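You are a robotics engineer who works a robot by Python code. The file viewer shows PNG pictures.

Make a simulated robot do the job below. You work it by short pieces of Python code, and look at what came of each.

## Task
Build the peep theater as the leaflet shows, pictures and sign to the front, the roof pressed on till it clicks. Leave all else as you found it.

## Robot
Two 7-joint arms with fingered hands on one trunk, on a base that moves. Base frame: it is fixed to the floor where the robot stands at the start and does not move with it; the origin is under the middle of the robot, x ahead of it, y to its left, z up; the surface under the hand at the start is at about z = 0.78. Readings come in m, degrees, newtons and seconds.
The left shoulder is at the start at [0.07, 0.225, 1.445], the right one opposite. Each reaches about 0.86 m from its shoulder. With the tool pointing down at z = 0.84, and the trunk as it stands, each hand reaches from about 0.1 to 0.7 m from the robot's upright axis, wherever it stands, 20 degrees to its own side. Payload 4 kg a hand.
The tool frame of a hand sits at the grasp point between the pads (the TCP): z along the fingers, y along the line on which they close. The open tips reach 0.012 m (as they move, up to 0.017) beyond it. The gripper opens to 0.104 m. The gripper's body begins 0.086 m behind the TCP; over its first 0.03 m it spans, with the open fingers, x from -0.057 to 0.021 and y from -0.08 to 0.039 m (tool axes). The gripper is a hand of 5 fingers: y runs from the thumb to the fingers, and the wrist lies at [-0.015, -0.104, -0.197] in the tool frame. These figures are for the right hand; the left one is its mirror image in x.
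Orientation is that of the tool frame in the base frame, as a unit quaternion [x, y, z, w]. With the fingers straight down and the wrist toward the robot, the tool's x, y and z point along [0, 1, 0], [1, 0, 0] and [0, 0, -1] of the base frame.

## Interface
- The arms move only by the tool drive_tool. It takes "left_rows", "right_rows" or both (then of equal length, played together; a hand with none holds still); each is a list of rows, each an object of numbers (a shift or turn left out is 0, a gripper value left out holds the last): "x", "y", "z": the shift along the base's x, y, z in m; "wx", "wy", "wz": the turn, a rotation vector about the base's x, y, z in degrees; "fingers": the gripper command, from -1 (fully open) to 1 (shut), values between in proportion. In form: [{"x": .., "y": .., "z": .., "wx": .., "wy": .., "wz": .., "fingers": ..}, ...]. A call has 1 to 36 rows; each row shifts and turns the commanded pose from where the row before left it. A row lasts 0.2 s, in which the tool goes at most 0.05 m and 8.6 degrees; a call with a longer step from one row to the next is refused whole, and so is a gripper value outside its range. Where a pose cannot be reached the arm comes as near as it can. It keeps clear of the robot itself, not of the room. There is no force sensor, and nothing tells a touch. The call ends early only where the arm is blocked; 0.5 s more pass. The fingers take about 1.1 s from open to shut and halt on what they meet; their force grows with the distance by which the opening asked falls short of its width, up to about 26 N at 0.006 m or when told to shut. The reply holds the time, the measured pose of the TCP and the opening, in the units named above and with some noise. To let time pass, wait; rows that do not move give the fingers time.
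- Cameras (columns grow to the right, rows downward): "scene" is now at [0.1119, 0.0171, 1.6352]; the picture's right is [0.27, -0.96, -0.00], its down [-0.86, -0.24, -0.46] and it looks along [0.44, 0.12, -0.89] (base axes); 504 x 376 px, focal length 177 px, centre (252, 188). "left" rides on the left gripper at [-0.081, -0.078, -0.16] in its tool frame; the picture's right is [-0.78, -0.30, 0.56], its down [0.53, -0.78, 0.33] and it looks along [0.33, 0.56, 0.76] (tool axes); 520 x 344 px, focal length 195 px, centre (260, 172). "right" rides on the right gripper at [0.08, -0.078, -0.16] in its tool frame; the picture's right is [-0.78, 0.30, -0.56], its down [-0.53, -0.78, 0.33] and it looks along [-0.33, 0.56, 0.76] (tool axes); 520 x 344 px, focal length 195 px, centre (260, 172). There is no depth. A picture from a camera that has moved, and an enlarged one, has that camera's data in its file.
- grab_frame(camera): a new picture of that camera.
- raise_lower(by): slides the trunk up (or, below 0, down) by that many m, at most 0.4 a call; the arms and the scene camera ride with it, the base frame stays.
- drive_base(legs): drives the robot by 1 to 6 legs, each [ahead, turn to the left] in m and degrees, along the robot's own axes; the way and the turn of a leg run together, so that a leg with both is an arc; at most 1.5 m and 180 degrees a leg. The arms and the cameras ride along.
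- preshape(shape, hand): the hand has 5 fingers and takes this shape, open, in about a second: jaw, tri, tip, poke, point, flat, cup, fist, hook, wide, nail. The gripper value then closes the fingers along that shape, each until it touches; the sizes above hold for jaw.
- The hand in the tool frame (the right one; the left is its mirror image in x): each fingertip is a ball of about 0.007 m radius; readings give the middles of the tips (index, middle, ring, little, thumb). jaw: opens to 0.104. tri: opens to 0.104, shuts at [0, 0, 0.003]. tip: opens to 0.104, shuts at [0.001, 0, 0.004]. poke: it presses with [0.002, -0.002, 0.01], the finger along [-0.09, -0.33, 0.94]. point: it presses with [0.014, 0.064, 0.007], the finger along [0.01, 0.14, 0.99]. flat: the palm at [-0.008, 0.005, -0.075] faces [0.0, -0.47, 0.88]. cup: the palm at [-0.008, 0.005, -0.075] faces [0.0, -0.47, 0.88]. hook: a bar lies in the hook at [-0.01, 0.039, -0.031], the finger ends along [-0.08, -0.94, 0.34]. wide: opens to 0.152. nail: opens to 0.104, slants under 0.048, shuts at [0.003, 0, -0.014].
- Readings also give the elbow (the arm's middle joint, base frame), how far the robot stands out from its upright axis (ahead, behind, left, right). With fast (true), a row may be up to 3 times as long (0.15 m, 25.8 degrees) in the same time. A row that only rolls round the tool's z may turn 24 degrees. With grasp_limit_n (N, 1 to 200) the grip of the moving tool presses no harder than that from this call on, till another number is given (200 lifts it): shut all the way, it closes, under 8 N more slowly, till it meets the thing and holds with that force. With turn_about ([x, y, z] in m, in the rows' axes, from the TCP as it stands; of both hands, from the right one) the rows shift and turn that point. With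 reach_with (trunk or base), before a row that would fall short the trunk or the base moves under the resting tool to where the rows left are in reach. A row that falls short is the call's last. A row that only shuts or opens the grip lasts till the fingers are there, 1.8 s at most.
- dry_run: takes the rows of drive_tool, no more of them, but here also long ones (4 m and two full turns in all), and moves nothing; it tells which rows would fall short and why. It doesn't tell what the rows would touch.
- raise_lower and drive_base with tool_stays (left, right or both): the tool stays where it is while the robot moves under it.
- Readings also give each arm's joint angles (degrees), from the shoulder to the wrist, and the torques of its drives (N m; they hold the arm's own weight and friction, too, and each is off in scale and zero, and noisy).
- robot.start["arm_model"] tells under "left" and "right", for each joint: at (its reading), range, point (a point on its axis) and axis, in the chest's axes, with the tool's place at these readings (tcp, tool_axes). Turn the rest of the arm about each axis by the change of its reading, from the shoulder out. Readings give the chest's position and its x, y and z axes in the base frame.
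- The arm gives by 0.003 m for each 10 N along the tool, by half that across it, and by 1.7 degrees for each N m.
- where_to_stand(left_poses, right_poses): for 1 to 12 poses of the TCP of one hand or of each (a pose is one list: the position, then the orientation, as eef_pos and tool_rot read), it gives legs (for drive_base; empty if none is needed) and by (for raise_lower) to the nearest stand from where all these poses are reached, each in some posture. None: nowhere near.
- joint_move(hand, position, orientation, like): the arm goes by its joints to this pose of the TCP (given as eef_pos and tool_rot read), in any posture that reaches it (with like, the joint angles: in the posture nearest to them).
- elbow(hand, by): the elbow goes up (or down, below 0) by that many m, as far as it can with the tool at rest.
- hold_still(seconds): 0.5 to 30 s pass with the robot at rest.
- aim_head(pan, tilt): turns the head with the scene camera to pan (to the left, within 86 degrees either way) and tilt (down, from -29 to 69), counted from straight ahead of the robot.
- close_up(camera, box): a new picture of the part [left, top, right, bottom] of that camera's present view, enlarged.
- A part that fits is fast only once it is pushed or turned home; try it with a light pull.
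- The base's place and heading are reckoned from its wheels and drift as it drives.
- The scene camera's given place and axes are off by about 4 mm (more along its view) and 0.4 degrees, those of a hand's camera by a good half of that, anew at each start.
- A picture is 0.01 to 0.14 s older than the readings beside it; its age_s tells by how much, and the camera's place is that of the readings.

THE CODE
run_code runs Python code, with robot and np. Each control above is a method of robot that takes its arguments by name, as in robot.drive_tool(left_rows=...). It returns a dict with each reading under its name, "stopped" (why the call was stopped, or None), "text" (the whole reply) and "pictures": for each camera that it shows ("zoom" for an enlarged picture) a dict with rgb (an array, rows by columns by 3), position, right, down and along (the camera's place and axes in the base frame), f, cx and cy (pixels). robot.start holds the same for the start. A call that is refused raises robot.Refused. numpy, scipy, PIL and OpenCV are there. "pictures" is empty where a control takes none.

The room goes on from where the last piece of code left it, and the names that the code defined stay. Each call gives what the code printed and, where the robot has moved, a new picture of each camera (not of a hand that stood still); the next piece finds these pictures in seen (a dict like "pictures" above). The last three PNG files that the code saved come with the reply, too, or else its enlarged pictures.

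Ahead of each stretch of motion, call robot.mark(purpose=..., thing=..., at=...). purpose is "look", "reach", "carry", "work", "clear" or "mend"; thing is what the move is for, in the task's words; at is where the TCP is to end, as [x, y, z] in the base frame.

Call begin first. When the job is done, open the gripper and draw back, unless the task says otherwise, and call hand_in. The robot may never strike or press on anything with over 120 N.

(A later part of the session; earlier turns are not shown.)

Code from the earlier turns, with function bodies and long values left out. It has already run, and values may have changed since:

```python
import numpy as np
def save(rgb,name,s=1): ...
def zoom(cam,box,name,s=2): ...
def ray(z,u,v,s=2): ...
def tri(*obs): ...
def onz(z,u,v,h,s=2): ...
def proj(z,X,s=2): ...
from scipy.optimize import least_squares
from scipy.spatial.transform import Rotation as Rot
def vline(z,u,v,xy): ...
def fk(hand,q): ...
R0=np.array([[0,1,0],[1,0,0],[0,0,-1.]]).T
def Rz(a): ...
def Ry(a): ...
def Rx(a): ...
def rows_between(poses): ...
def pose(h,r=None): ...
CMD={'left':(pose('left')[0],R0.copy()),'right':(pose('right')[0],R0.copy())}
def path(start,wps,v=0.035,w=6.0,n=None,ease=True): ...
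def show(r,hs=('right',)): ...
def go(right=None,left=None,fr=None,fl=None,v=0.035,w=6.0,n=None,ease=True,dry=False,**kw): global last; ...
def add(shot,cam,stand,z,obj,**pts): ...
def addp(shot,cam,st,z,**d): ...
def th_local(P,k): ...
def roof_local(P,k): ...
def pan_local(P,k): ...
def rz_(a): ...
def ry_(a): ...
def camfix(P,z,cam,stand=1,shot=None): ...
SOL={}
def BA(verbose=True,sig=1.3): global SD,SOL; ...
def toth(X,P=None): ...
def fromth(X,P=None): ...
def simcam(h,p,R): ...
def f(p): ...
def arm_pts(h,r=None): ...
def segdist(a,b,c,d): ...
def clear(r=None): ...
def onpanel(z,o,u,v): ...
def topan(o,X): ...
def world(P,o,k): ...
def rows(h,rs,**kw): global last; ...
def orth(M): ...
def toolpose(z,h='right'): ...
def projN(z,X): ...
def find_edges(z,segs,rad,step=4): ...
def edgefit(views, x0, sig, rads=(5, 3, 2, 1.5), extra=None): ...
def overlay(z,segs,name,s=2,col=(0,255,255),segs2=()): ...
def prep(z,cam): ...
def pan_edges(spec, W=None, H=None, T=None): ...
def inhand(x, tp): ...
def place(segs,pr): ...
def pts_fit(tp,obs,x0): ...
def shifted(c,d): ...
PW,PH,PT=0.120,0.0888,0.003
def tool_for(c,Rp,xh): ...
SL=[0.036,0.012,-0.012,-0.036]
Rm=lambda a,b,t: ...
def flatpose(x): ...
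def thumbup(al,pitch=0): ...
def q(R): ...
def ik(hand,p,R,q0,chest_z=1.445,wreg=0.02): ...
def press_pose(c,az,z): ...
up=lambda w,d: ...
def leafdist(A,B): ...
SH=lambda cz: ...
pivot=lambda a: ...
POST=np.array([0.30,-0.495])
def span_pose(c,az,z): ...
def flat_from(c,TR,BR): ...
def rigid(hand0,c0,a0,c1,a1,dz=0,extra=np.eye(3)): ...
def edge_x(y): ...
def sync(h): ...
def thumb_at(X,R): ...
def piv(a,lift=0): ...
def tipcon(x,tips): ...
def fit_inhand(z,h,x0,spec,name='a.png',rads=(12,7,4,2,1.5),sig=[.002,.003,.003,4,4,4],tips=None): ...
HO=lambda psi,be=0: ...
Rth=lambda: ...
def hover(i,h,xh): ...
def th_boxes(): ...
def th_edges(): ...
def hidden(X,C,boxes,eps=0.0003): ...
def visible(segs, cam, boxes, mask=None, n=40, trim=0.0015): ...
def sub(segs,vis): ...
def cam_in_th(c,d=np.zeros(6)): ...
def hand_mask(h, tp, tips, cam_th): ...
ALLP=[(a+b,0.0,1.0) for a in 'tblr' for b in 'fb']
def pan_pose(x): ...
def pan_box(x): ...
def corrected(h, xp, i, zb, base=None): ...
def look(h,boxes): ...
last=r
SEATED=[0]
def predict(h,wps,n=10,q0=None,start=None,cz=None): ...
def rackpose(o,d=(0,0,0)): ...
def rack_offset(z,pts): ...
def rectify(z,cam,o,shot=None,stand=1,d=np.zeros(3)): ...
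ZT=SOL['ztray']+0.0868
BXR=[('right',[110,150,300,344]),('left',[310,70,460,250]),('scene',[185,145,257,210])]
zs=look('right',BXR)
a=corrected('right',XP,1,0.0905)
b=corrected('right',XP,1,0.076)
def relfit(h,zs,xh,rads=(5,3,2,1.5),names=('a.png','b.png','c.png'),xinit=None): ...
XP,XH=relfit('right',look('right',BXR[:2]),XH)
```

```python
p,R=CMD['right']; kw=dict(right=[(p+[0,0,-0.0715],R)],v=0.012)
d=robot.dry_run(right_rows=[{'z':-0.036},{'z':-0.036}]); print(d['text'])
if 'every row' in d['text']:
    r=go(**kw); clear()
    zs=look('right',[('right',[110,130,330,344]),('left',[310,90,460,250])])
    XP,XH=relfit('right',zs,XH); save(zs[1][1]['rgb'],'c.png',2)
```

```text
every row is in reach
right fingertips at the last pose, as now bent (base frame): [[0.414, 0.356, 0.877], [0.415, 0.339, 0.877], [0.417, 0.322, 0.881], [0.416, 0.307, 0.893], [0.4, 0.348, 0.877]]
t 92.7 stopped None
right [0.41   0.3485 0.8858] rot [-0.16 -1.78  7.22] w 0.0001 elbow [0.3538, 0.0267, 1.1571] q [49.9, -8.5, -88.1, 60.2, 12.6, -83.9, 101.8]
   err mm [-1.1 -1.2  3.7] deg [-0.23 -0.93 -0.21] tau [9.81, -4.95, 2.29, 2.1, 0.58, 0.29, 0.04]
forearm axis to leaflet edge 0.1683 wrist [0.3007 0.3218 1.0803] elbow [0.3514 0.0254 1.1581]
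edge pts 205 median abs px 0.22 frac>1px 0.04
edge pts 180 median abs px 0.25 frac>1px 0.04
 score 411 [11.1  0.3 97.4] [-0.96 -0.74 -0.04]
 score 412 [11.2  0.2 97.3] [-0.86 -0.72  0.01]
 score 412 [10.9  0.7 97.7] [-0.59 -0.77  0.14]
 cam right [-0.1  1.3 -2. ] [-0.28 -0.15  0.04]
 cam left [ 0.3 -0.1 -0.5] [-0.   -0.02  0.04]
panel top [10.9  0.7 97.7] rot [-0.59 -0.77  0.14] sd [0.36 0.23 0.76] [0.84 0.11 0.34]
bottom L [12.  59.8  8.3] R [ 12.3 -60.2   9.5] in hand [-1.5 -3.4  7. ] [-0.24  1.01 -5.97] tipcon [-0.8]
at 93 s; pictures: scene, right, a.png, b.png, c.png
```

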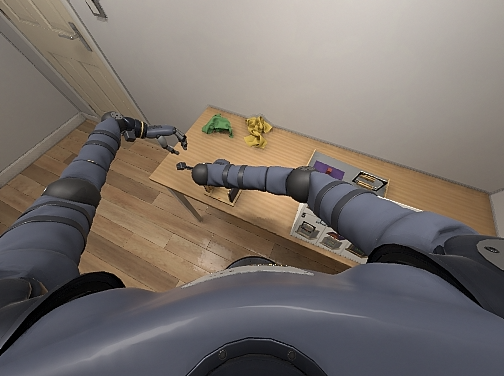

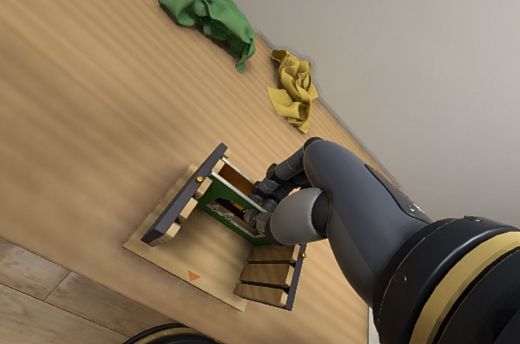

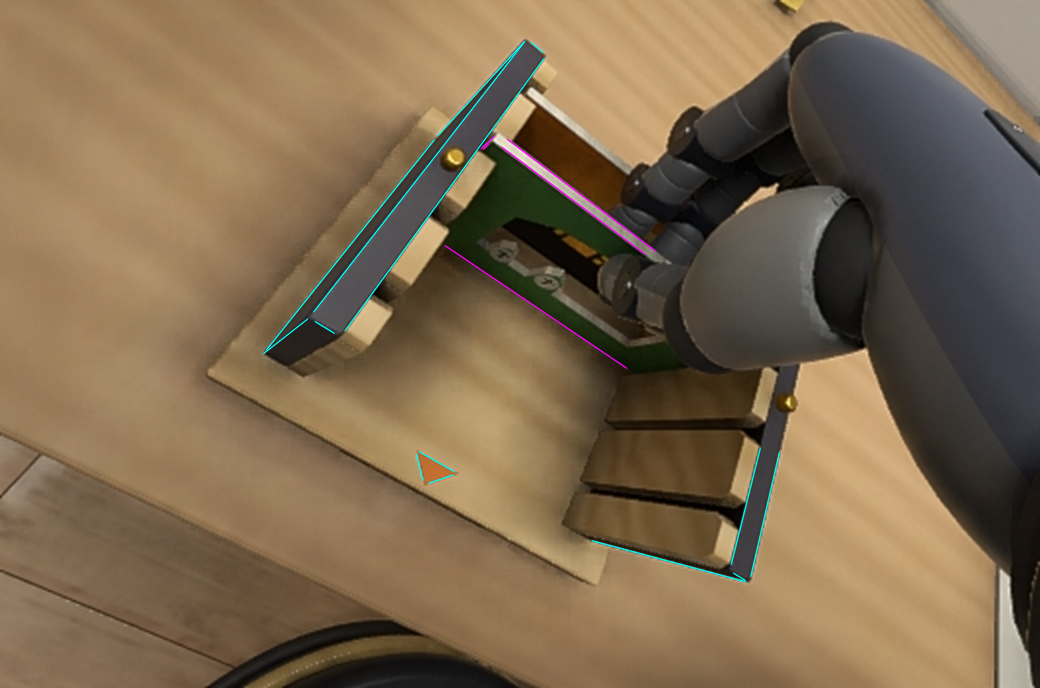

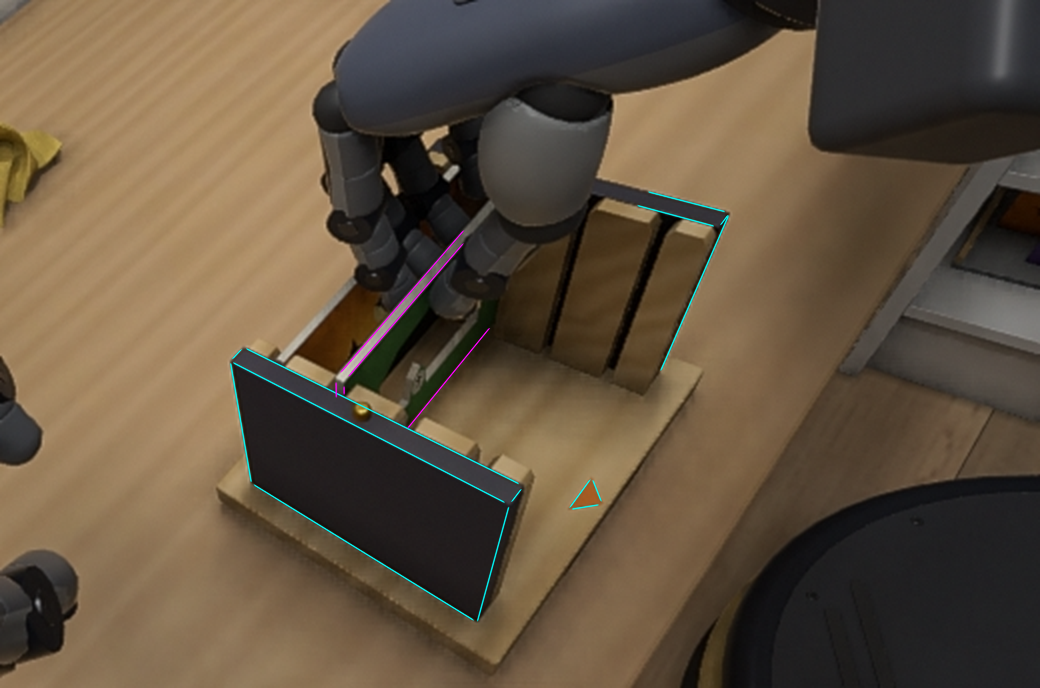

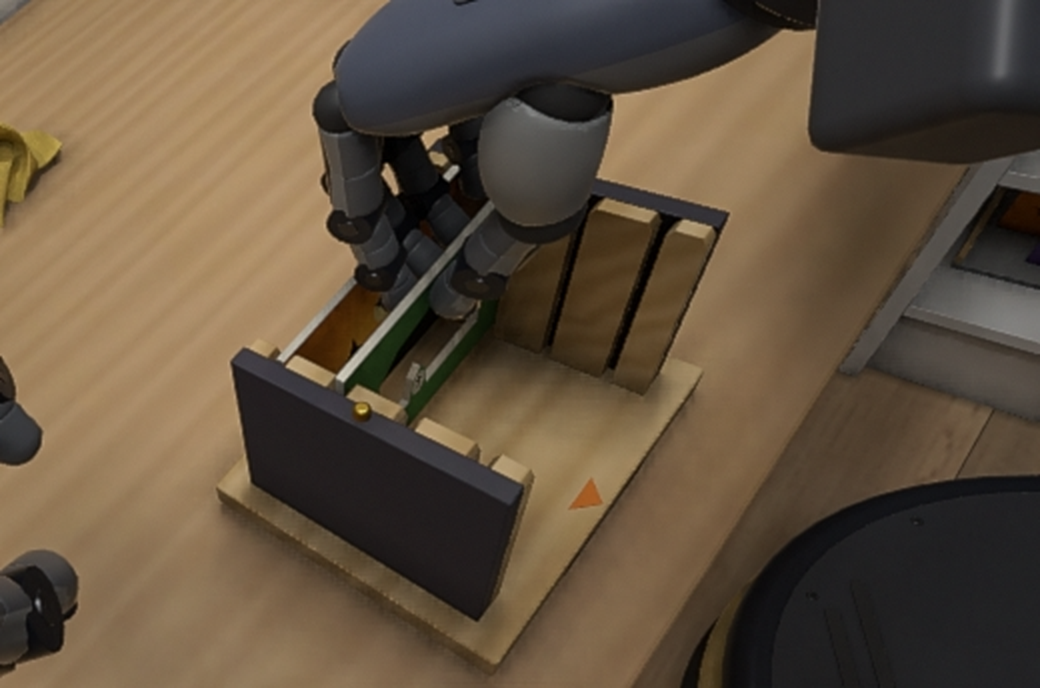

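```python
robot.mark(purpose='clear',thing='green picture panel',at=[0.41,0.349,0.93])
r=rows('right',[{'z':0.0065},{'fingers':0.8},{'z':0.008,'fingers':0.7},{'z':0.018,'fingers':0.55},{'z':0.02}])
zs=look('right',[('right',[110,130,330,344]),('left',[310,90,460,250])])
def seated_overlay(z,cam,name):
    cm=prep(z,cam); ct=cam_in_th(cm); TE=th_edges(); boxes=th_boxes()+[pan_box([SL[i],0,PH,0,0,0]) for i in SEATED]
    VT=sub(TE,visible(TE,ct,boxes))
    d,_=edgefit([(lambda d:cam_in_th(cm,d),lambda d:VT)],np.zeros(6),[.001]*3+[.1]*3,rads=(4,2.5,1.5),extra=lambda d:np.repeat(np.r_[d[:3]/.001,d[3:]/.1],4)); print(cam,(d[:3]*1000).round(1),d[3:].round(2))
    S=[]
    for i in SEATED:
        E=place(pan_edges([('tf',0,1),('tb',0,1),('bf',0,1)]),pan_pose([SL[i],0,PH,0,0,0])); S+=sub(E,visible(E,ct,boxes))
    overlay(cam_in_th(cm,d),VT,name,segs2=S)
SEATED=[0,1]
seated_overlay(zs[0][1],'right','a.png'); seated_overlay(zs[1][1],'left','b.png')
```

```text
t 94.8 stopped None
right [0.4074 0.3484 0.9346] rot [ 0.32 -1.14  7.22] w 0.0218 elbow [0.3718, 0.0182, 1.1704] q [53.5, -5.8, -86.1, 69.5, 15.7, -90.9, 100.7]
   err mm [-3.7 -1.3  0. ] deg [ 0.21 -0.25 -0.2 ] tau [15.48, -4.6, 4.61, 2.83, -0.82, -0.09, -0.03]
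tips [[0.0053, 0.0192, 0.0045], [-0.0107, 0.0191, 0.0036], [-0.0278, 0.0199, -0.0001], [-0.0421, 0.0217, -0.0122], [0.0, -0.0183, 0.0034]]
edge pts 181 median abs px 0.26 frac>1px 0.05
right [ 0.1  0.1 -0.5] [-0.25 -0.02  0.04]
edge pts 229 median abs px 0.26 frac>1px 0.07
left [-0.6  1.9 -0.7] [-0.01  0.02  0.03]
at 95 s; pictures: scene, right, a.png, b.png
```

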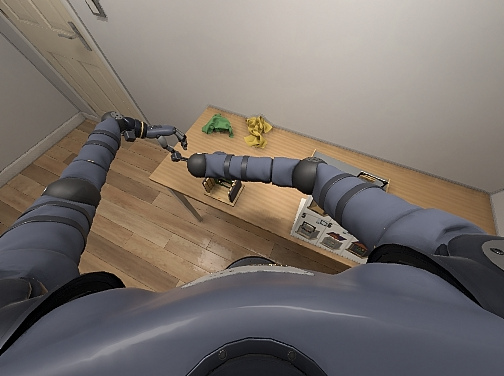

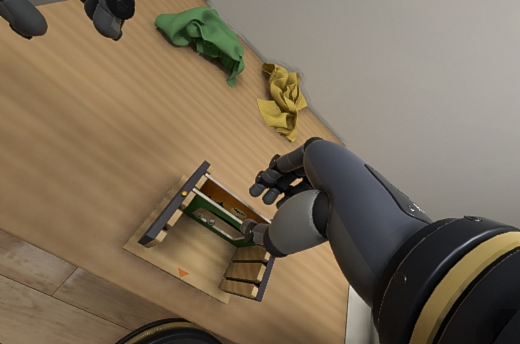

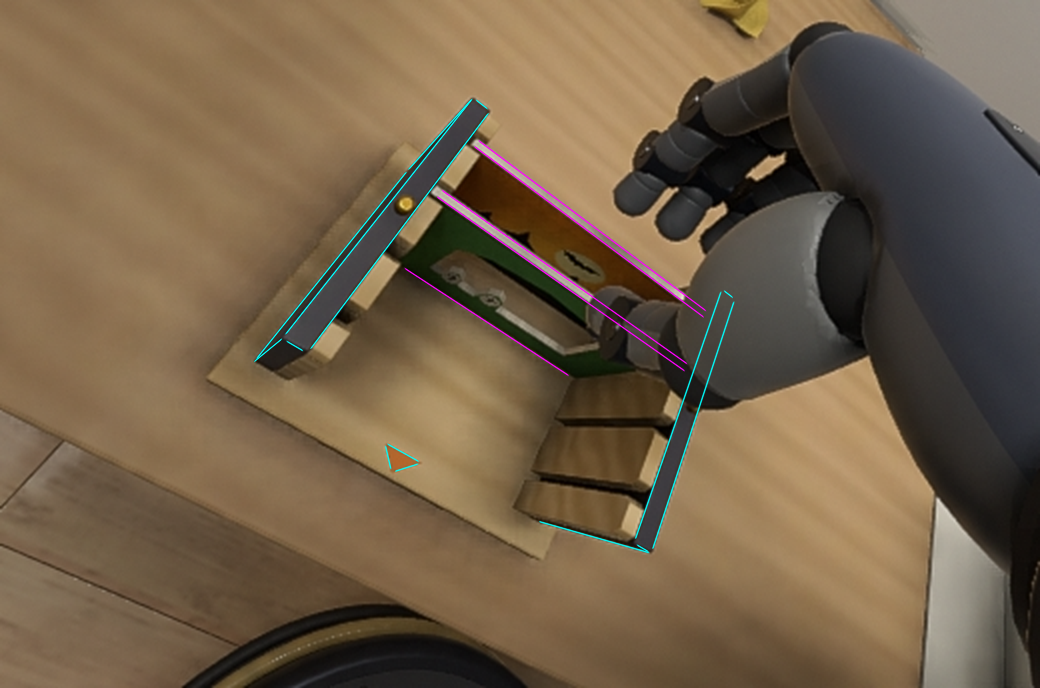

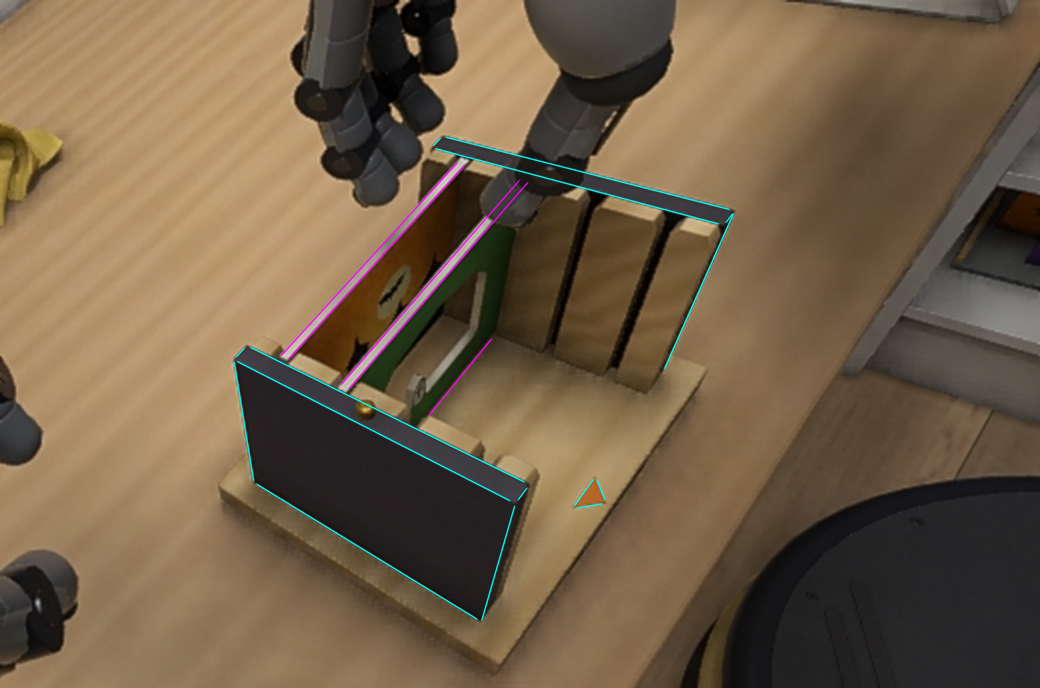

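```python
DL0=np.array([-0.0001,0.0003,-0.0003,0.02,0.08,0.0])
def update_theater(z):
    cm=prep(z,'left'); ct=cam_in_th(cm,DL0); TE=th_edges(); boxes=th_boxes()+[pan_box([SL[i],0,PH,0,0,0]) for i in SEATED]
    VT=sub(TE,visible(TE,ct,boxes))
    mv=lambda d:(np.array([d[0],d[1],0]),rz_(d[2]))
    d,sd=edgefit([(lambda d:ct,lambda d:place(VT,mv(d)))],np.zeros(3),[.003,.003,1.5],rads=(5,3,2,1.5)); print('theater moved',d,sd)
    c=fromth([d[0],d[1],0]); SOL['tx'],SOL['ty']=c[0],c[1]; SOL['tyaw']+=d[2]; print(SOL['tx'],SOL['ty'],SOL['tyaw'])
update_theater(zs[1][1])
Pp=np.array([SOL['px'],SOL['py']]); Rp8=Rz(SOL['pyaw'])@Ry(8)@R0
sdir=rz_(SOL['pyaw'])@[0,1,0]; ndir=rz_(SOL['pyaw'])@[1,0,0]
gp=np.array([*Pp,ZT-0.005])+0.018*sdir+0.0015*ndir; print(gp, Rp8@[-0.015,-0.104,-0.197]+gp)
way=[([0.47,0.28,0.985],Rz(4)@R0),([0.60,0.10,1.0],Rz(0)@Ry(4)@R0),([0.625,-0.12,0.99],Rp8),(gp+[0.003,0.01,0.085],Rp8)]
qq=predict('right',way,n=8)
predict('right',[(gp,Rp8)],n=3,q0=qq,start=way[-1])
```

```text
edge pts 229 median abs px 0.33 frac>1px 0.06
theater moved [ 0.0005 -0.0019 -0.0805] [0.0001 0.     0.0546]
0.3978886775522584 0.343865414671422 0.9917221889841114
[ 0.6073 -0.2402  0.8716] [ 0.5308 -0.2491  1.0812]
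[0.458 0.295 0.98 ] [ 57.   6. -82.  84.  20. -97.  98.] 0.0 E [ 0.42 -0.03  1.19] fore 0.148 upper 0.148 post 0.479
[0.511 0.234 0.992] [ 57.  18. -78.  92.  23. -95.  96.] 0.0 E [ 0.45 -0.09  1.2 ] fore 0.149 upper 0.149 post 0.428
[0.567 0.167 0.998] [ 57.  30. -75.  96.  28. -90.  91.] 0.0 E [ 0.47 -0.16  1.21] fore 0.157 upper 0.162 post 0.373
[0.601 0.095 1.   ] [ 56.  42. -73. 100.  32. -86.  87.] 0.0 E [ 0.47 -0.23  1.22] fore 0.164 upper 0.177 post 0.316
[0.615 0.015 0.998] [ 53.  54. -71. 105.  35. -80.  85.] 0.0 E [ 0.45 -0.3   1.25] fore 0.167 upper 0.2 post 0.25
[ 0.623 -0.07   0.994] [ 49.  67. -70. 108.  40. -71.  82.] 0.0 E [ 0.42 -0.36  1.28] fore 0.168 upper 0.237 post 0.185
[ 0.624 -0.152  0.985] [ 45.  79. -71. 108.  43. -60.  79.] 0.0 E [ 0.39 -0.4   1.31] fore 0.161 upper 0.281 post 0.13
[ 0.61  -0.23   0.957] [ 40.  88. -76. 106.  42. -45.  80.] 0.0 E [ 0.36 -0.43  1.34] fore 0.129 upper 0.321 post 0.09
[ 0.609 -0.233  0.928] [ 38.  85. -77. 103.  38. -42.  83.] 0.0 E [ 0.37 -0.42  1.33] fore 0.103 upper 0.307 post 0.098
[ 0.608 -0.237  0.9  ] [ 36.  82. -78.  99.  34. -40.  85.] 0.0 E [ 0.37 -0.42  1.31] fore 0.078 upper 0.291 post 0.107
[ 0.607 -0.24   0.872] [ 34.  79. -79.  95.  31. -37.  88.] 0.0 E [ 0.38 -0.41  1.3 ] fore 0.058 upper 0.275 post 0.115
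at 95 s; pictures: none, as the robot has not moved
```

```python
robot.mark(purpose='reach',thing='purple picture panel',at=gp.tolist())
way=[([0.47,0.28,0.975],Rz(4)@R0),([0.60,0.10,0.985],Rz(0)@Ry(4)@R0),([0.625,-0.12,0.96],Rp8),(gp+[0.003,0.003,0.05],Rp8)]
go(right=way,v=0.04,dry=True)
r=go(right=way,v=0.04); clear(); print('post',np.linalg.norm(np.array(r['right_elbow'][:2])-POST))
zr28=zoom('right',[130,130,310,300],'a.png')
c=prep(zr28,'right'); tp=toolpose(zr28)
V=[(lambda d:c,lambda d:place(pan_edges([('tf',0.03,0.6),('tb',0.03,0.6),('lf',0.05,0.95),('bf',0.03,0.2)]),rackpose('p',d))+place(pan_edges([('tf',0.03,0.5),('tb',0.03,0.5),('lf',0.05,0.95)]),rackpose('k',d)))]
d,sd=edgefit(V,[0,0,0.0],[.002]*3,rads=(6,4,2)); print(d,sd); overlay(c,V[0][1](d),'a.png')
print(tp[0]-CMD['right'][0])
predict('right',[(gp,Rp8)],n=2)
```

```text
21 every row is in reach
right fingertips at the last pose, as now bent (base frame): [[0.627, -0.233, 0.914], [0.626, -0.25, 0.914], [0.625, -0.267, 0.918], [0.628, -0.282, 0.929], [0.589, -0.236, 0.92]]
t 99.5 stopped None
right [ 0.6077 -0.2398  0.9214] rot [ 0.16  7.95 -4.54] w 0.0218 elbow [0.3697, -0.4248, 1.3263] q [33.2, 84.6, -73.7, 101.6, 37.0, -41.4, 82.9]
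   err mm [-2.6 -2.6 -0.2] deg [-0.16 -0.04 -0.  ] tau [7.09, 10.46, 5.23, 0.06, -0.49, 0.19, -0.02]
forearm axis to leaflet edge 0.0954 wrist [ 0.5307 -0.2467  1.131 ] elbow [ 0.3669 -0.4242  1.3264]
post 0.0989248704826041
edge pts 116 median abs px 0.26 frac>1px 0.03
[ 0.     -0.0002  0.0007] [0.0001 0.0001 0.0002]
[-0.0023 -0.0016  0.0009]
[ 0.609 -0.239  0.897] [ 32.  82. -75.  98.  34. -39.  85.] 0.0 E [ 0.37 -0.42  1.31] fore 0.076 upper 0.289 post 0.106
[ 0.607 -0.24   0.872] [ 30.  79. -75.  94.  31. -37.  87.] 0.0 E [ 0.38 -0.41  1.3 ] fore 0.058 upper 0.274 post 0.113
at 99 s; pictures: scene, right, a.png
```

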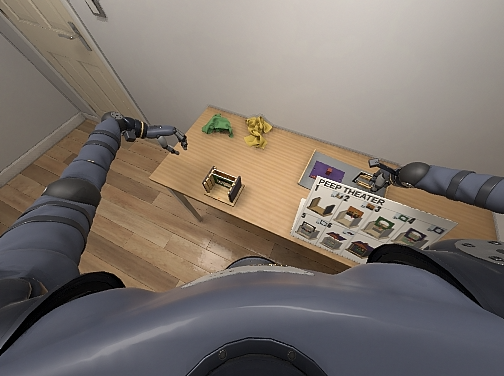

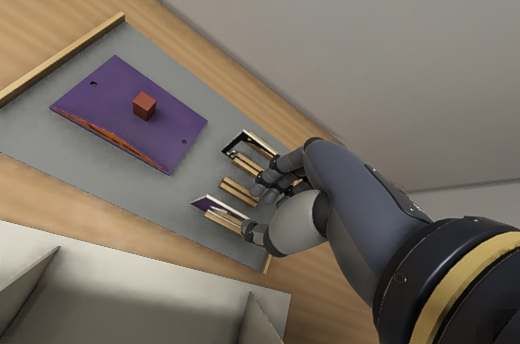

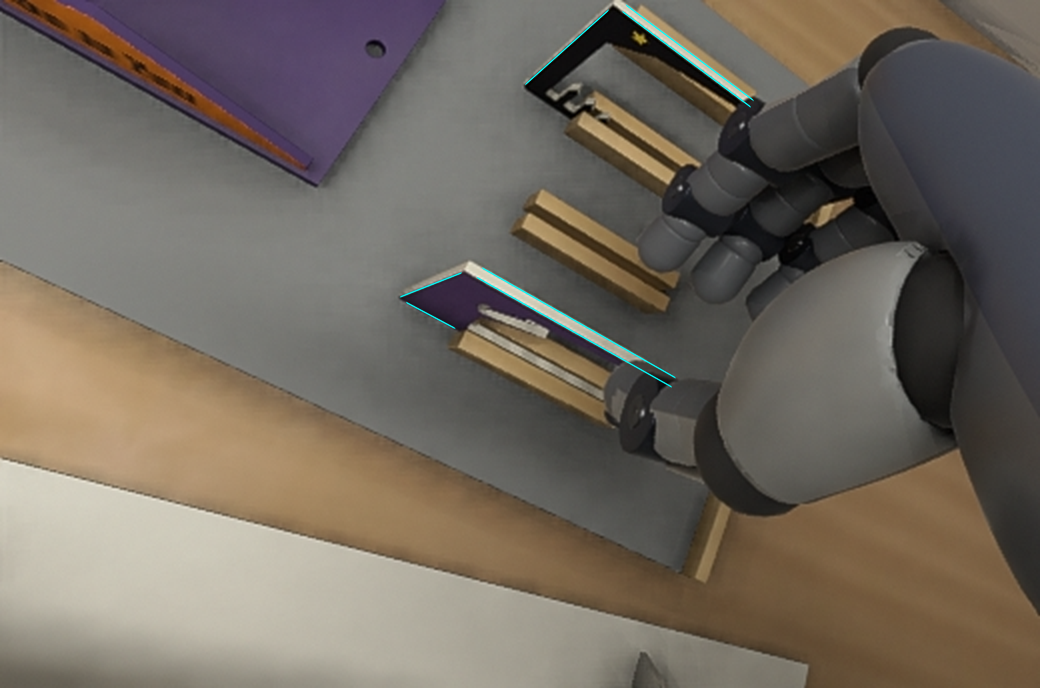

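```python
Rp7=Rz(SOL['pyaw'])@Ry(6.5)@R0
r=go(right=[(gp+[0.0015,0,-0.0003],Rp7)],v=0.014); clear()
zr29=zoom('right',[150,130,310,290],'a.png'); c=prep(zr29,'right'); tp=toolpose(zr29)
V=[(lambda d:c,lambda d:place(pan_edges([('tf',0.03,0.4),('tb',0.03,0.4),('lf',0.05,0.95),('bf',0.03,0.2)]),rackpose('p',d))+place(pan_edges([('lf',0.05,0.95),('bf',0.03,0.2)]),rackpose('k',d)))]
d,sd=edgefit(V,[0,0,0.0],[.001]*3,rads=(6,4,2),extra=lambda d:np.repeat(d/.001,6)); print(d,sd); overlay(c,V[0][1](d),'a.png')
p,R=rackpose('p',d); print([(R.T@(tp[0]+tp[1]@np.array(t)-p)*1000).round(1) for t in last['right_fingertips']])
zl29=zoom('left',[375,0,460,56],'b.png'); zs29=zoom('scene',[350,145,440,205],'c.png')
```

```text
t 101.0 stopped None
right [ 0.6058 -0.2423  0.8697] rot [ 0.08  6.41 -4.46] w 0.0218 elbow [0.3773, -0.41, 1.3014] q [32.3, 79.0, -79.4, 94.8, 26.3, -36.9, 92.2]
   err mm [-3.  -2.1 -1.6] deg [-0.18 -0.08  0.08] tau [6.95, 11.33, 5.26, 0.81, -0.51, -0.11, 0.04]
forearm axis to leaflet edge 0.0497 wrist [ 0.523  -0.2497  1.0784] elbow [ 0.3761 -0.41    1.3002]
edge pts 82 median abs px 0.27 frac>1px 0.0
[-0.0003 -0.0002 -0.0002] [0.0001 0.0001 0.0003]
[array([ 19.8,  20.6, -14.5]), array([ 19.8,   4.6, -13.5]), array([ 20.9, -12.5,  -9.9]), array([ 24. , -26.8,   1.9]), array([-17.4,  15.5,  -9.2])]
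at 101 s; pictures: scene, right, a.png, b.png, c.png
```

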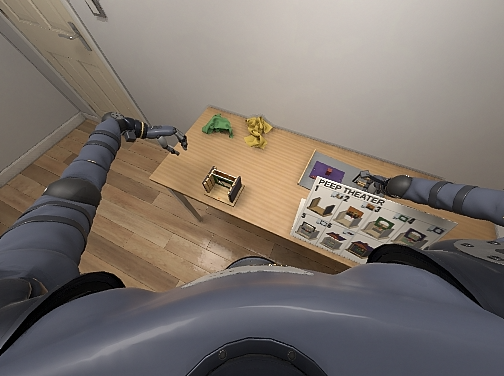

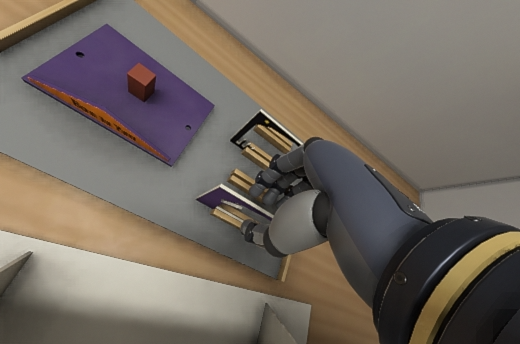

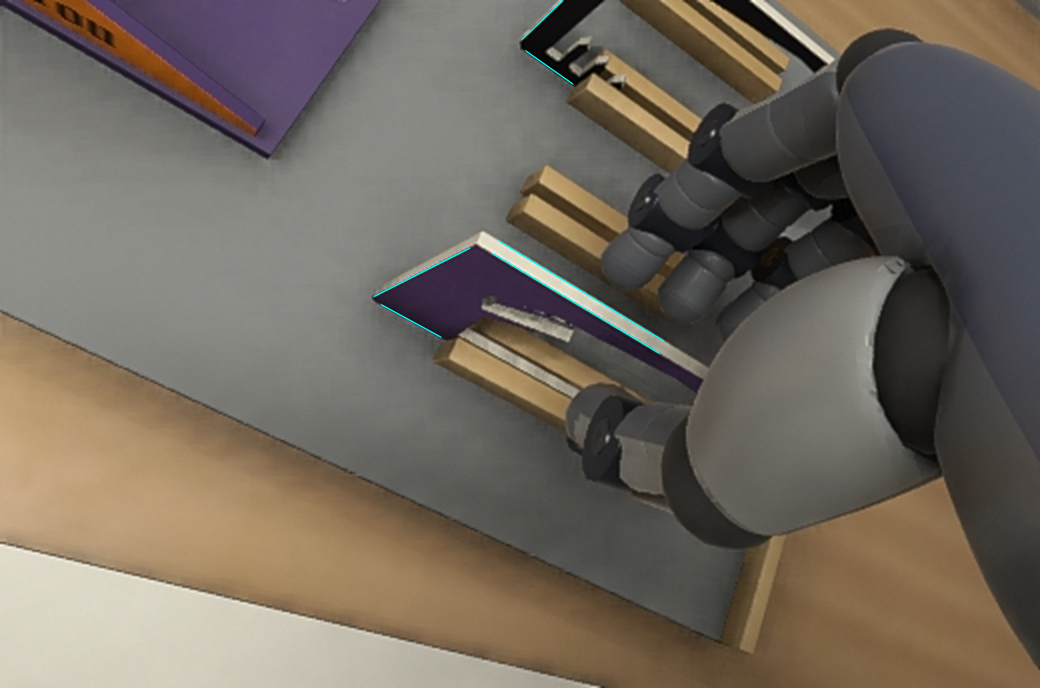

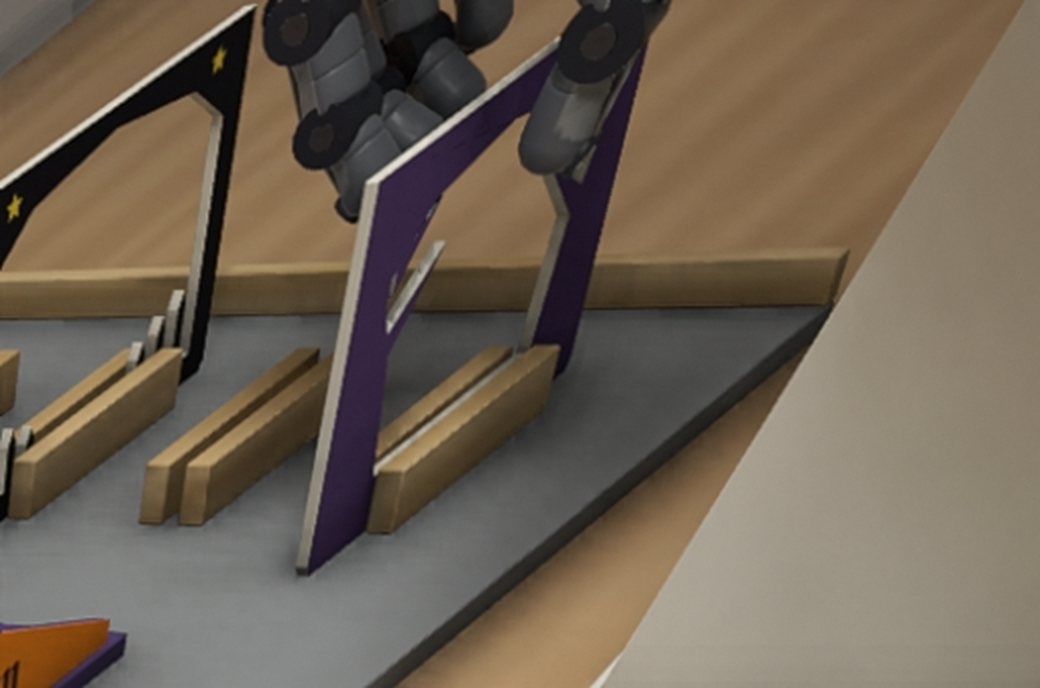

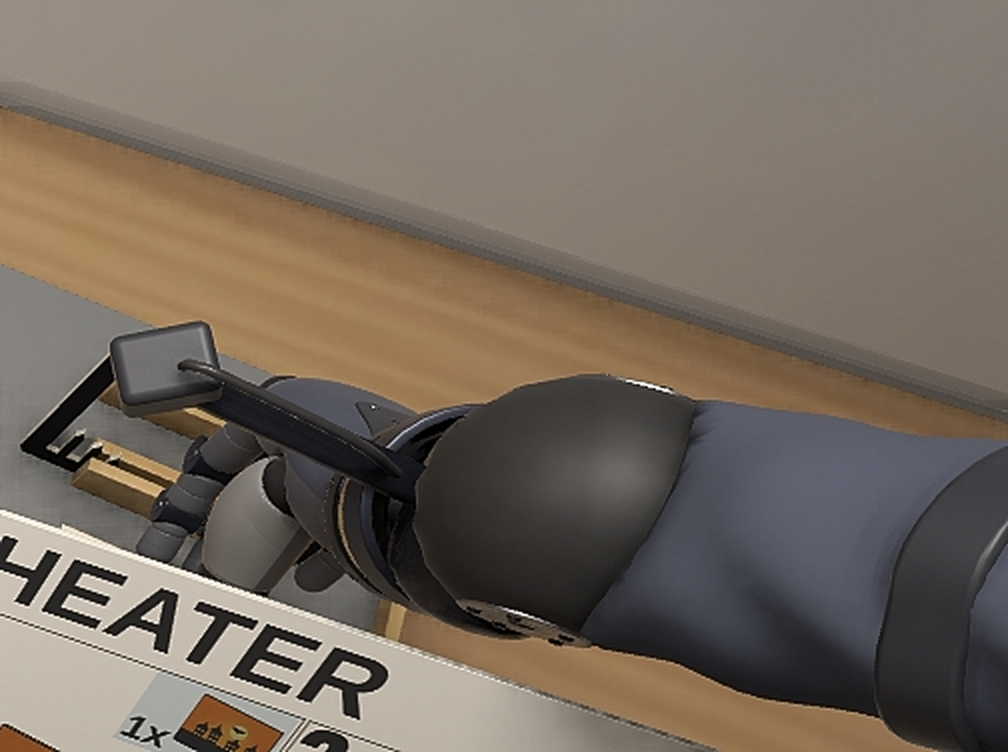

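```python
r=rows('right',[{'z':0.0028,'y':0.002,'fingers':0.6},{'fingers':0.97}],grasp_limit_n=4)
zr30=zoom('right',[150,130,310,290],'a.png'); zl30=zoom('left',[375,0,460,56],'b.png')
specP=[('tf',0.03,0.4),('tb',0.03,0.3),('lf',0.05,0.95),('bf',0.03,0.2)]
XH,_=fit_inhand(zr30,'right',[-0.002,-0.018,0.005,0,-6.5,0],specP,'a.png',sig=[.002,.002,.002,1,2,2])
```

```text
t 102.7 stopped None
right [ 0.6064 -0.2402  0.8729] rot [ 0.    6.32 -4.46] w 0.0 elbow [0.3767, -0.411, 1.3006] q [32.6, 79.1, -79.2, 95.3, 26.8, -37.6, 91.8]
   err mm [-2.4 -2.  -1.2] deg [-0.26 -0.16  0.09] tau [7.51, 10.22, 5.07, 0.35, -0.42, 0.07, 0.04]
tips [[0.0069, 0.0027, 0.0034], [-0.0104, 0.0056, 0.0042], [-0.0278, 0.0017, 0.0001], [-0.043, 0.0023, -0.0118], [-0.0002, -0.0106, 0.0036]]
edge pts 50 median abs px 0.06 frac>1px 0.02
in hand [ -5.5 -18.2  12. ] [ 1.39 -7.09 -0.08] sd [0.3 0.2 0.6] [0.23 0.09 0.21] tipcon [-0.2445]
at 103 s; pictures: scene, right, b.png, a.png
```

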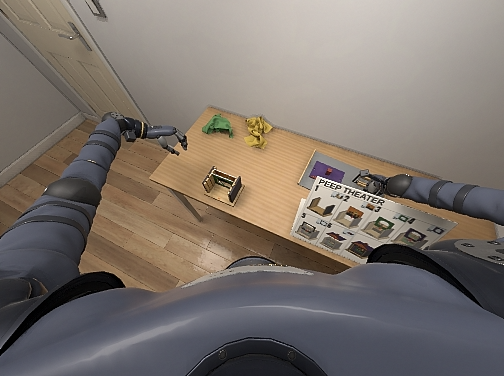

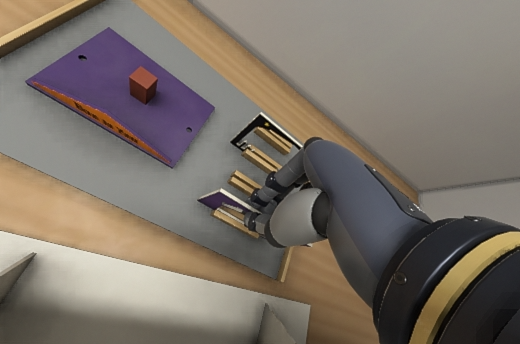

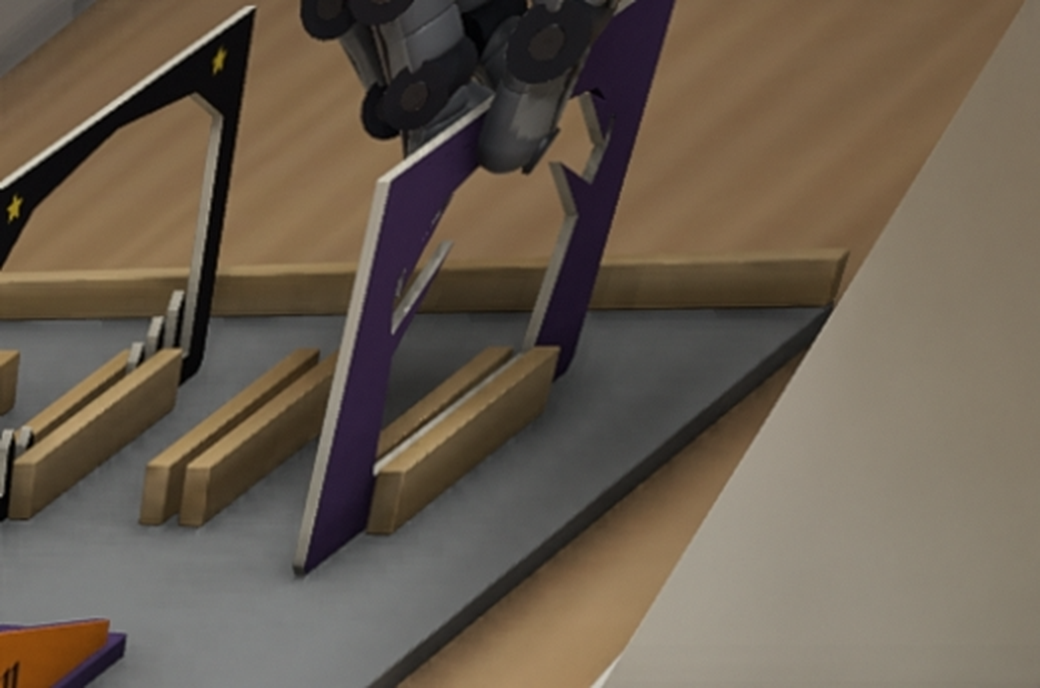

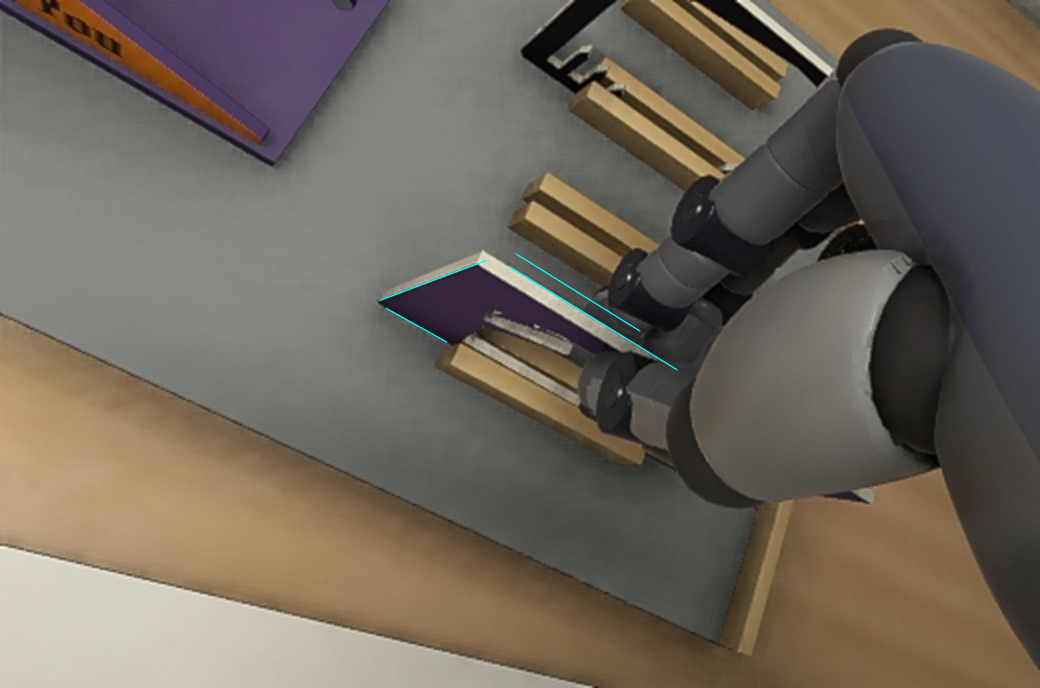

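```python
def pts_inhand(z,h,pts,x0,tips=None):
    tp=toolpose(z,h); c=prep(z,h); tips=tips or last[h+'_fingertips']
    def res(x):
        p,R=inhand(x,tp); return np.concatenate([(proj(c,p+R@np.array(X))-uv)/1.5 for X,uv in pts]+[tipcon(x,tips)/3,(x-x0)/np.array([.005]*3+[8]*3)])
    s=least_squares(res,x0,x_scale=[.001]*3+[1]*3); print('pts',(s.x[:3]*1000).round(1),s.x[3:].round(2),s.fun[:2*len(pts)+1].round(1)); return s.x
TLf,TLb,BLf,BRf,TRf,TRb=[-PT/2,PW/2,0],[PT/2,PW/2,0],[-PT/2,PW/2,-PH+.001],[-PT/2,-PW/2,-PH+.001],[-PT/2,-PW/2,0],[PT/2,-PW/2,0]
x0=pts_inhand(zr30,'right',[(TLf,(479,264)),(TLb,(484,250)),(BLf,(379,301)),(TRf,(872,503))],np.array([-0.004,-0.018,0.005,0,-7,0]))
XH,(c,Rp)=fit_inhand(zr30,'right',x0,specP+[('tf',0.93,0.99)],'a.png',rads=(3,2,1.5),sig=[.001]*3+[1]*3)
for t in last['right_fingertips']: print((Rot.from_rotvec(XH[3:],degrees=True).as_matrix().T@(R0@np.array(t)-XH[:3])*1000).round(1))
print(c,Rot.from_matrix(Rp).as_euler('xyz',degrees=True))
```

```text
pts [ -4.3 -18.4   2.9] [ 0.13 -8.55 -0.66] [-0.7 -0.5  0.5  0.7 -0.2 -0.1  0.2  0.2 -0.8]
edge pts 59 median abs px 0.25 frac>1px 0.0
in hand [ -4.8 -18.1   3.6] [ 0.37 -8.38 -0.58] sd [0.2 0.2 0.6] [0.22 0.09 0.17] tipcon [-0.0318]
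[ 6.1 25.  -8.2]
[ 9.1  7.8 -9.3]
[ 6.  -9.6 -4.6]
[  8.5 -24.8   7.2]
[-7.  17.8 -6.4]
[ 0.6025 -0.2587  0.8775] [ 0.1059 -2.0033 -5.0704]
at 103 s; pictures: a.png
```

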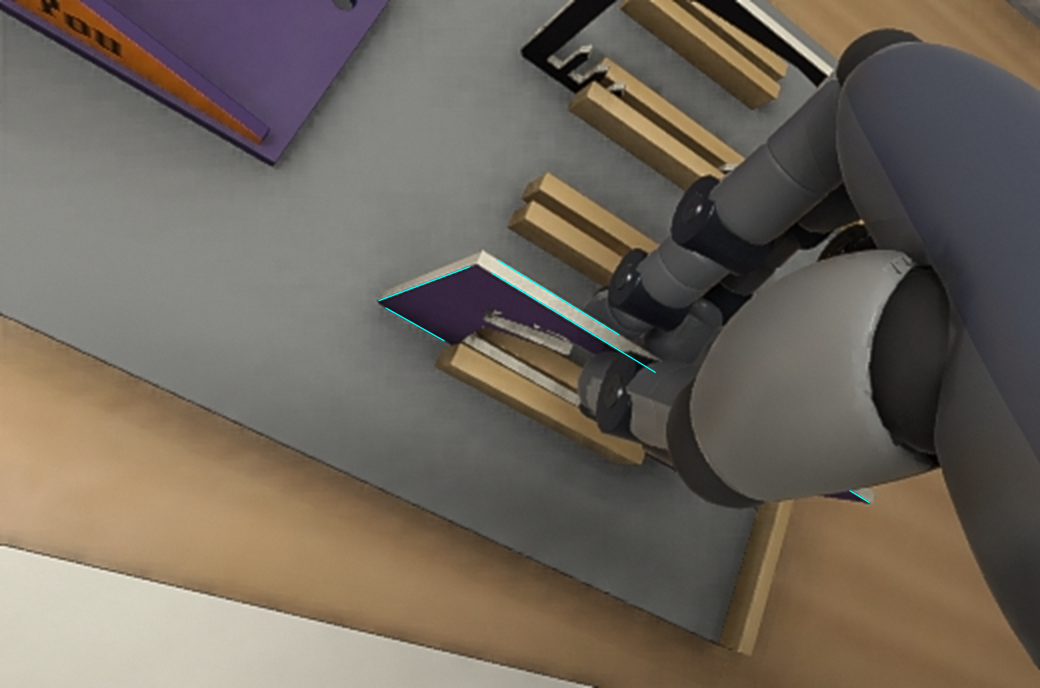

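```python
robot.mark(purpose='carry',thing='purple picture panel',at=[0.386,0.36,0.892])
r=rows('right',[{'x':0.0015,'z':0.004},{'x':0.0005,'z':0.007},{'z':0.01},{'z':0.012},{'z':0.012,'y':0.003},{'z':0.008,'y':0.004}])
zr31=zoom('right',[150,130,310,290],'a.png'); zl31=zoom('left',[375,0,460,56],'b.png')
```

```text
t 104.5 stopped None
right [ 0.609  -0.233   0.9254] rot [ 0.    6.32 -4.46] w 0.0 elbow [0.3687, -0.4253, 1.3284] q [35.7, 84.6, -76.4, 103.1, 33.5, -42.5, 86.4]
   err mm [-1.8 -1.8 -1.7] deg [-0.26 -0.16  0.09] tau [7.57, 9.99, 5.61, 0.23, -0.48, 0.15, -0.01]
tips [[0.0069, 0.0027, 0.0034], [-0.0104, 0.0056, 0.0042], [-0.0278, 0.0017, 0.0001], [-0.043, 0.0023, -0.0118], [-0.0003, -0.011, 0.0029]]
at 105 s; pictures: scene, right, a.png, b.png
```

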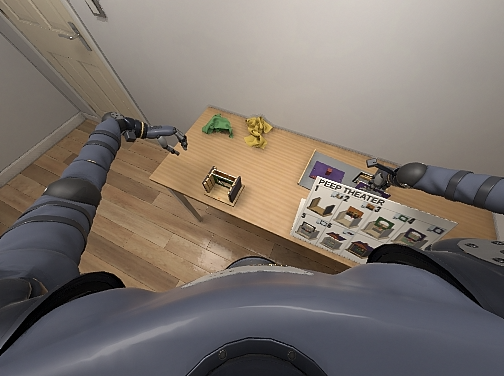

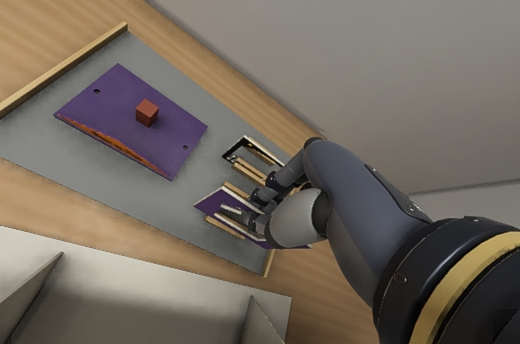

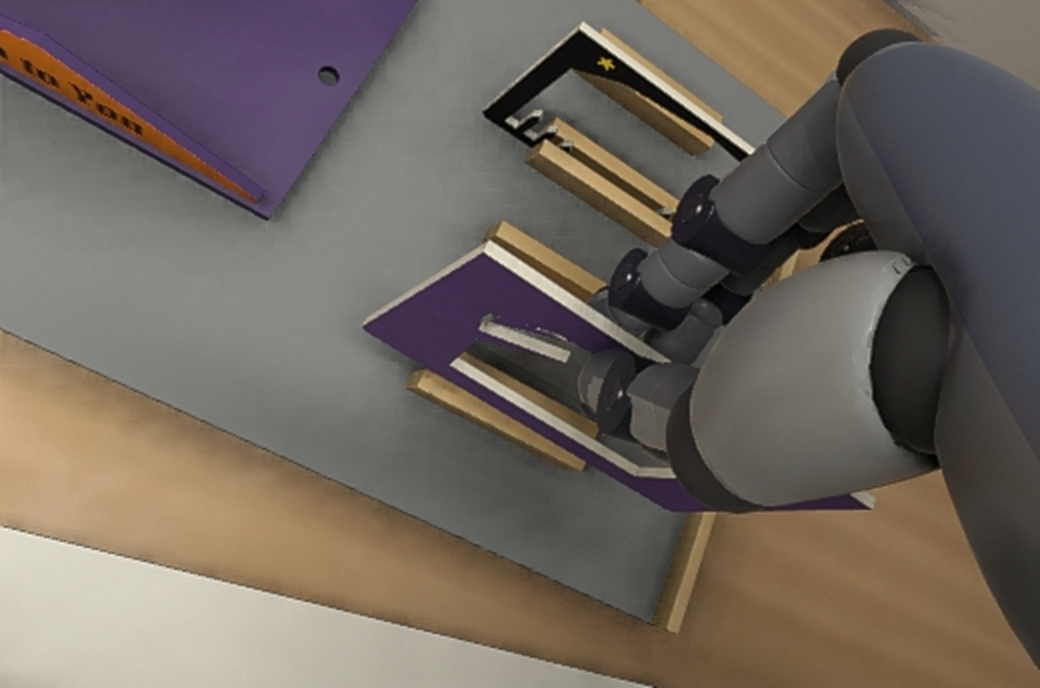

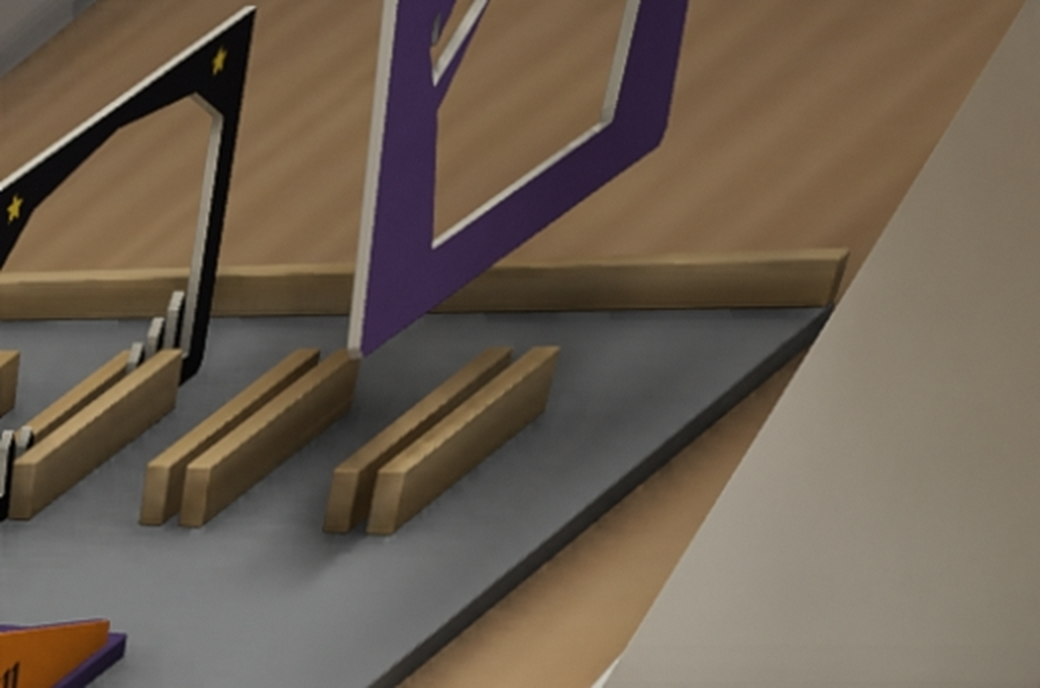

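```python
x0=pts_inhand(zr31,'right',[(TLf,(483,253)),(TLb,(490,240)),(BLf,(363,326)),(BRf,(665,511)),(TRf,(871,508))],np.array([-0.004,-0.018,0.004,0,-2,-2]))
specP=[('tf',0.03,0.4),('tb',0.03,0.3),('lf',0.05,0.95),('bf',0.03,0.97),('tf',0.93,0.99),('rf',0.03,0.25),('rf',0.8,0.95)]
XH,(c,Rp)=fit_inhand(zr31,'right',x0,specP,'a.png',rads=(3,2,1.5),sig=[.001]*3+[1]*3)
def contacts(xh,h='right'): print([(Rot.from_rotvec(xh[3:],degrees=True).as_matrix().T@(R0@np.array(t)-xh[:3])*1000).round(1).tolist() for t in last[h+'_fingertips']])
contacts(XH)
a=hover(2,0.02,XH); Rc=CMD['right'][1]
way=[([0.612,-0.13,0.955],Rm(Rc,a[1],0.2)),([0.595,0.07,0.98],Rm(Rc,a[1],0.6)),([0.52,0.22,0.995],Rm(Rc,a[1],0.9))]
predict('right',way+[a],n=7)
```

```text
pts [ -3.9 -18.2   3. ] [ 0.88 -1.02 -2.55] [ 0.5 -0.4  0.2  0.6 -2.3 -0.3  2.8 -0.2 -1.3  0.9 -1.5]
edge pts 110 median abs px 0.16 frac>1px 0.01
in hand [ -4.5 -17.9   4.7] [ 0.57 -0.95 -2.4 ] sd [0.2 0.1 0.4] [0.15 0.06 0.08] tipcon [-1.4438]
[[6.0, 25.0, -8.5], [9.6, 7.8, -9.2], [6.5, -9.7, -4.8], [7.9, -24.7, 7.2], [-7.4, 17.3, -7.7]]
[ 0.612 -0.139  0.953] [ 42.  76. -73. 108.  33. -58.  86.] 0.0 E [ 0.39 -0.39  1.3 ] fore 0.121 upper 0.267 post 0.138
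[ 0.608 -0.044  0.968] [ 47.  63. -73. 108.  31. -71.  87.] 0.0 E [ 0.43 -0.34  1.26] fore 0.132 upper 0.218 post 0.201
[0.598 0.05  0.978] [ 52.  48. -74. 104.  29. -81.  89.] 0.0 E [ 0.45 -0.27  1.23] fore 0.141 upper 0.182 post 0.276
[0.57  0.139 0.989] [ 55.  34. -75.  98.  27. -89.  91.] 0.0 E [ 0.46 -0.19  1.21] fore 0.151 upper 0.163 post 0.349
[0.519 0.222 0.995] [ 57.  20. -78.  93.  24. -95.  95.] 0.0 E [ 0.45 -0.11  1.2 ] fore 0.153 upper 0.153 post 0.419
[0.46  0.295 0.994] [ 58.   6. -80.  83.  22. -99.  98.] 0.0 E [ 0.42 -0.03  1.19] fore 0.154 upper 0.154 post 0.483
[0.389 0.362 0.989] [  57.  -10.  -82.   71.   20. -100.  101.] 0.0 E [0.37 0.04 1.19] fore 0.187 upper 0.187 post 0.543
at 105 s; pictures: a.png
```

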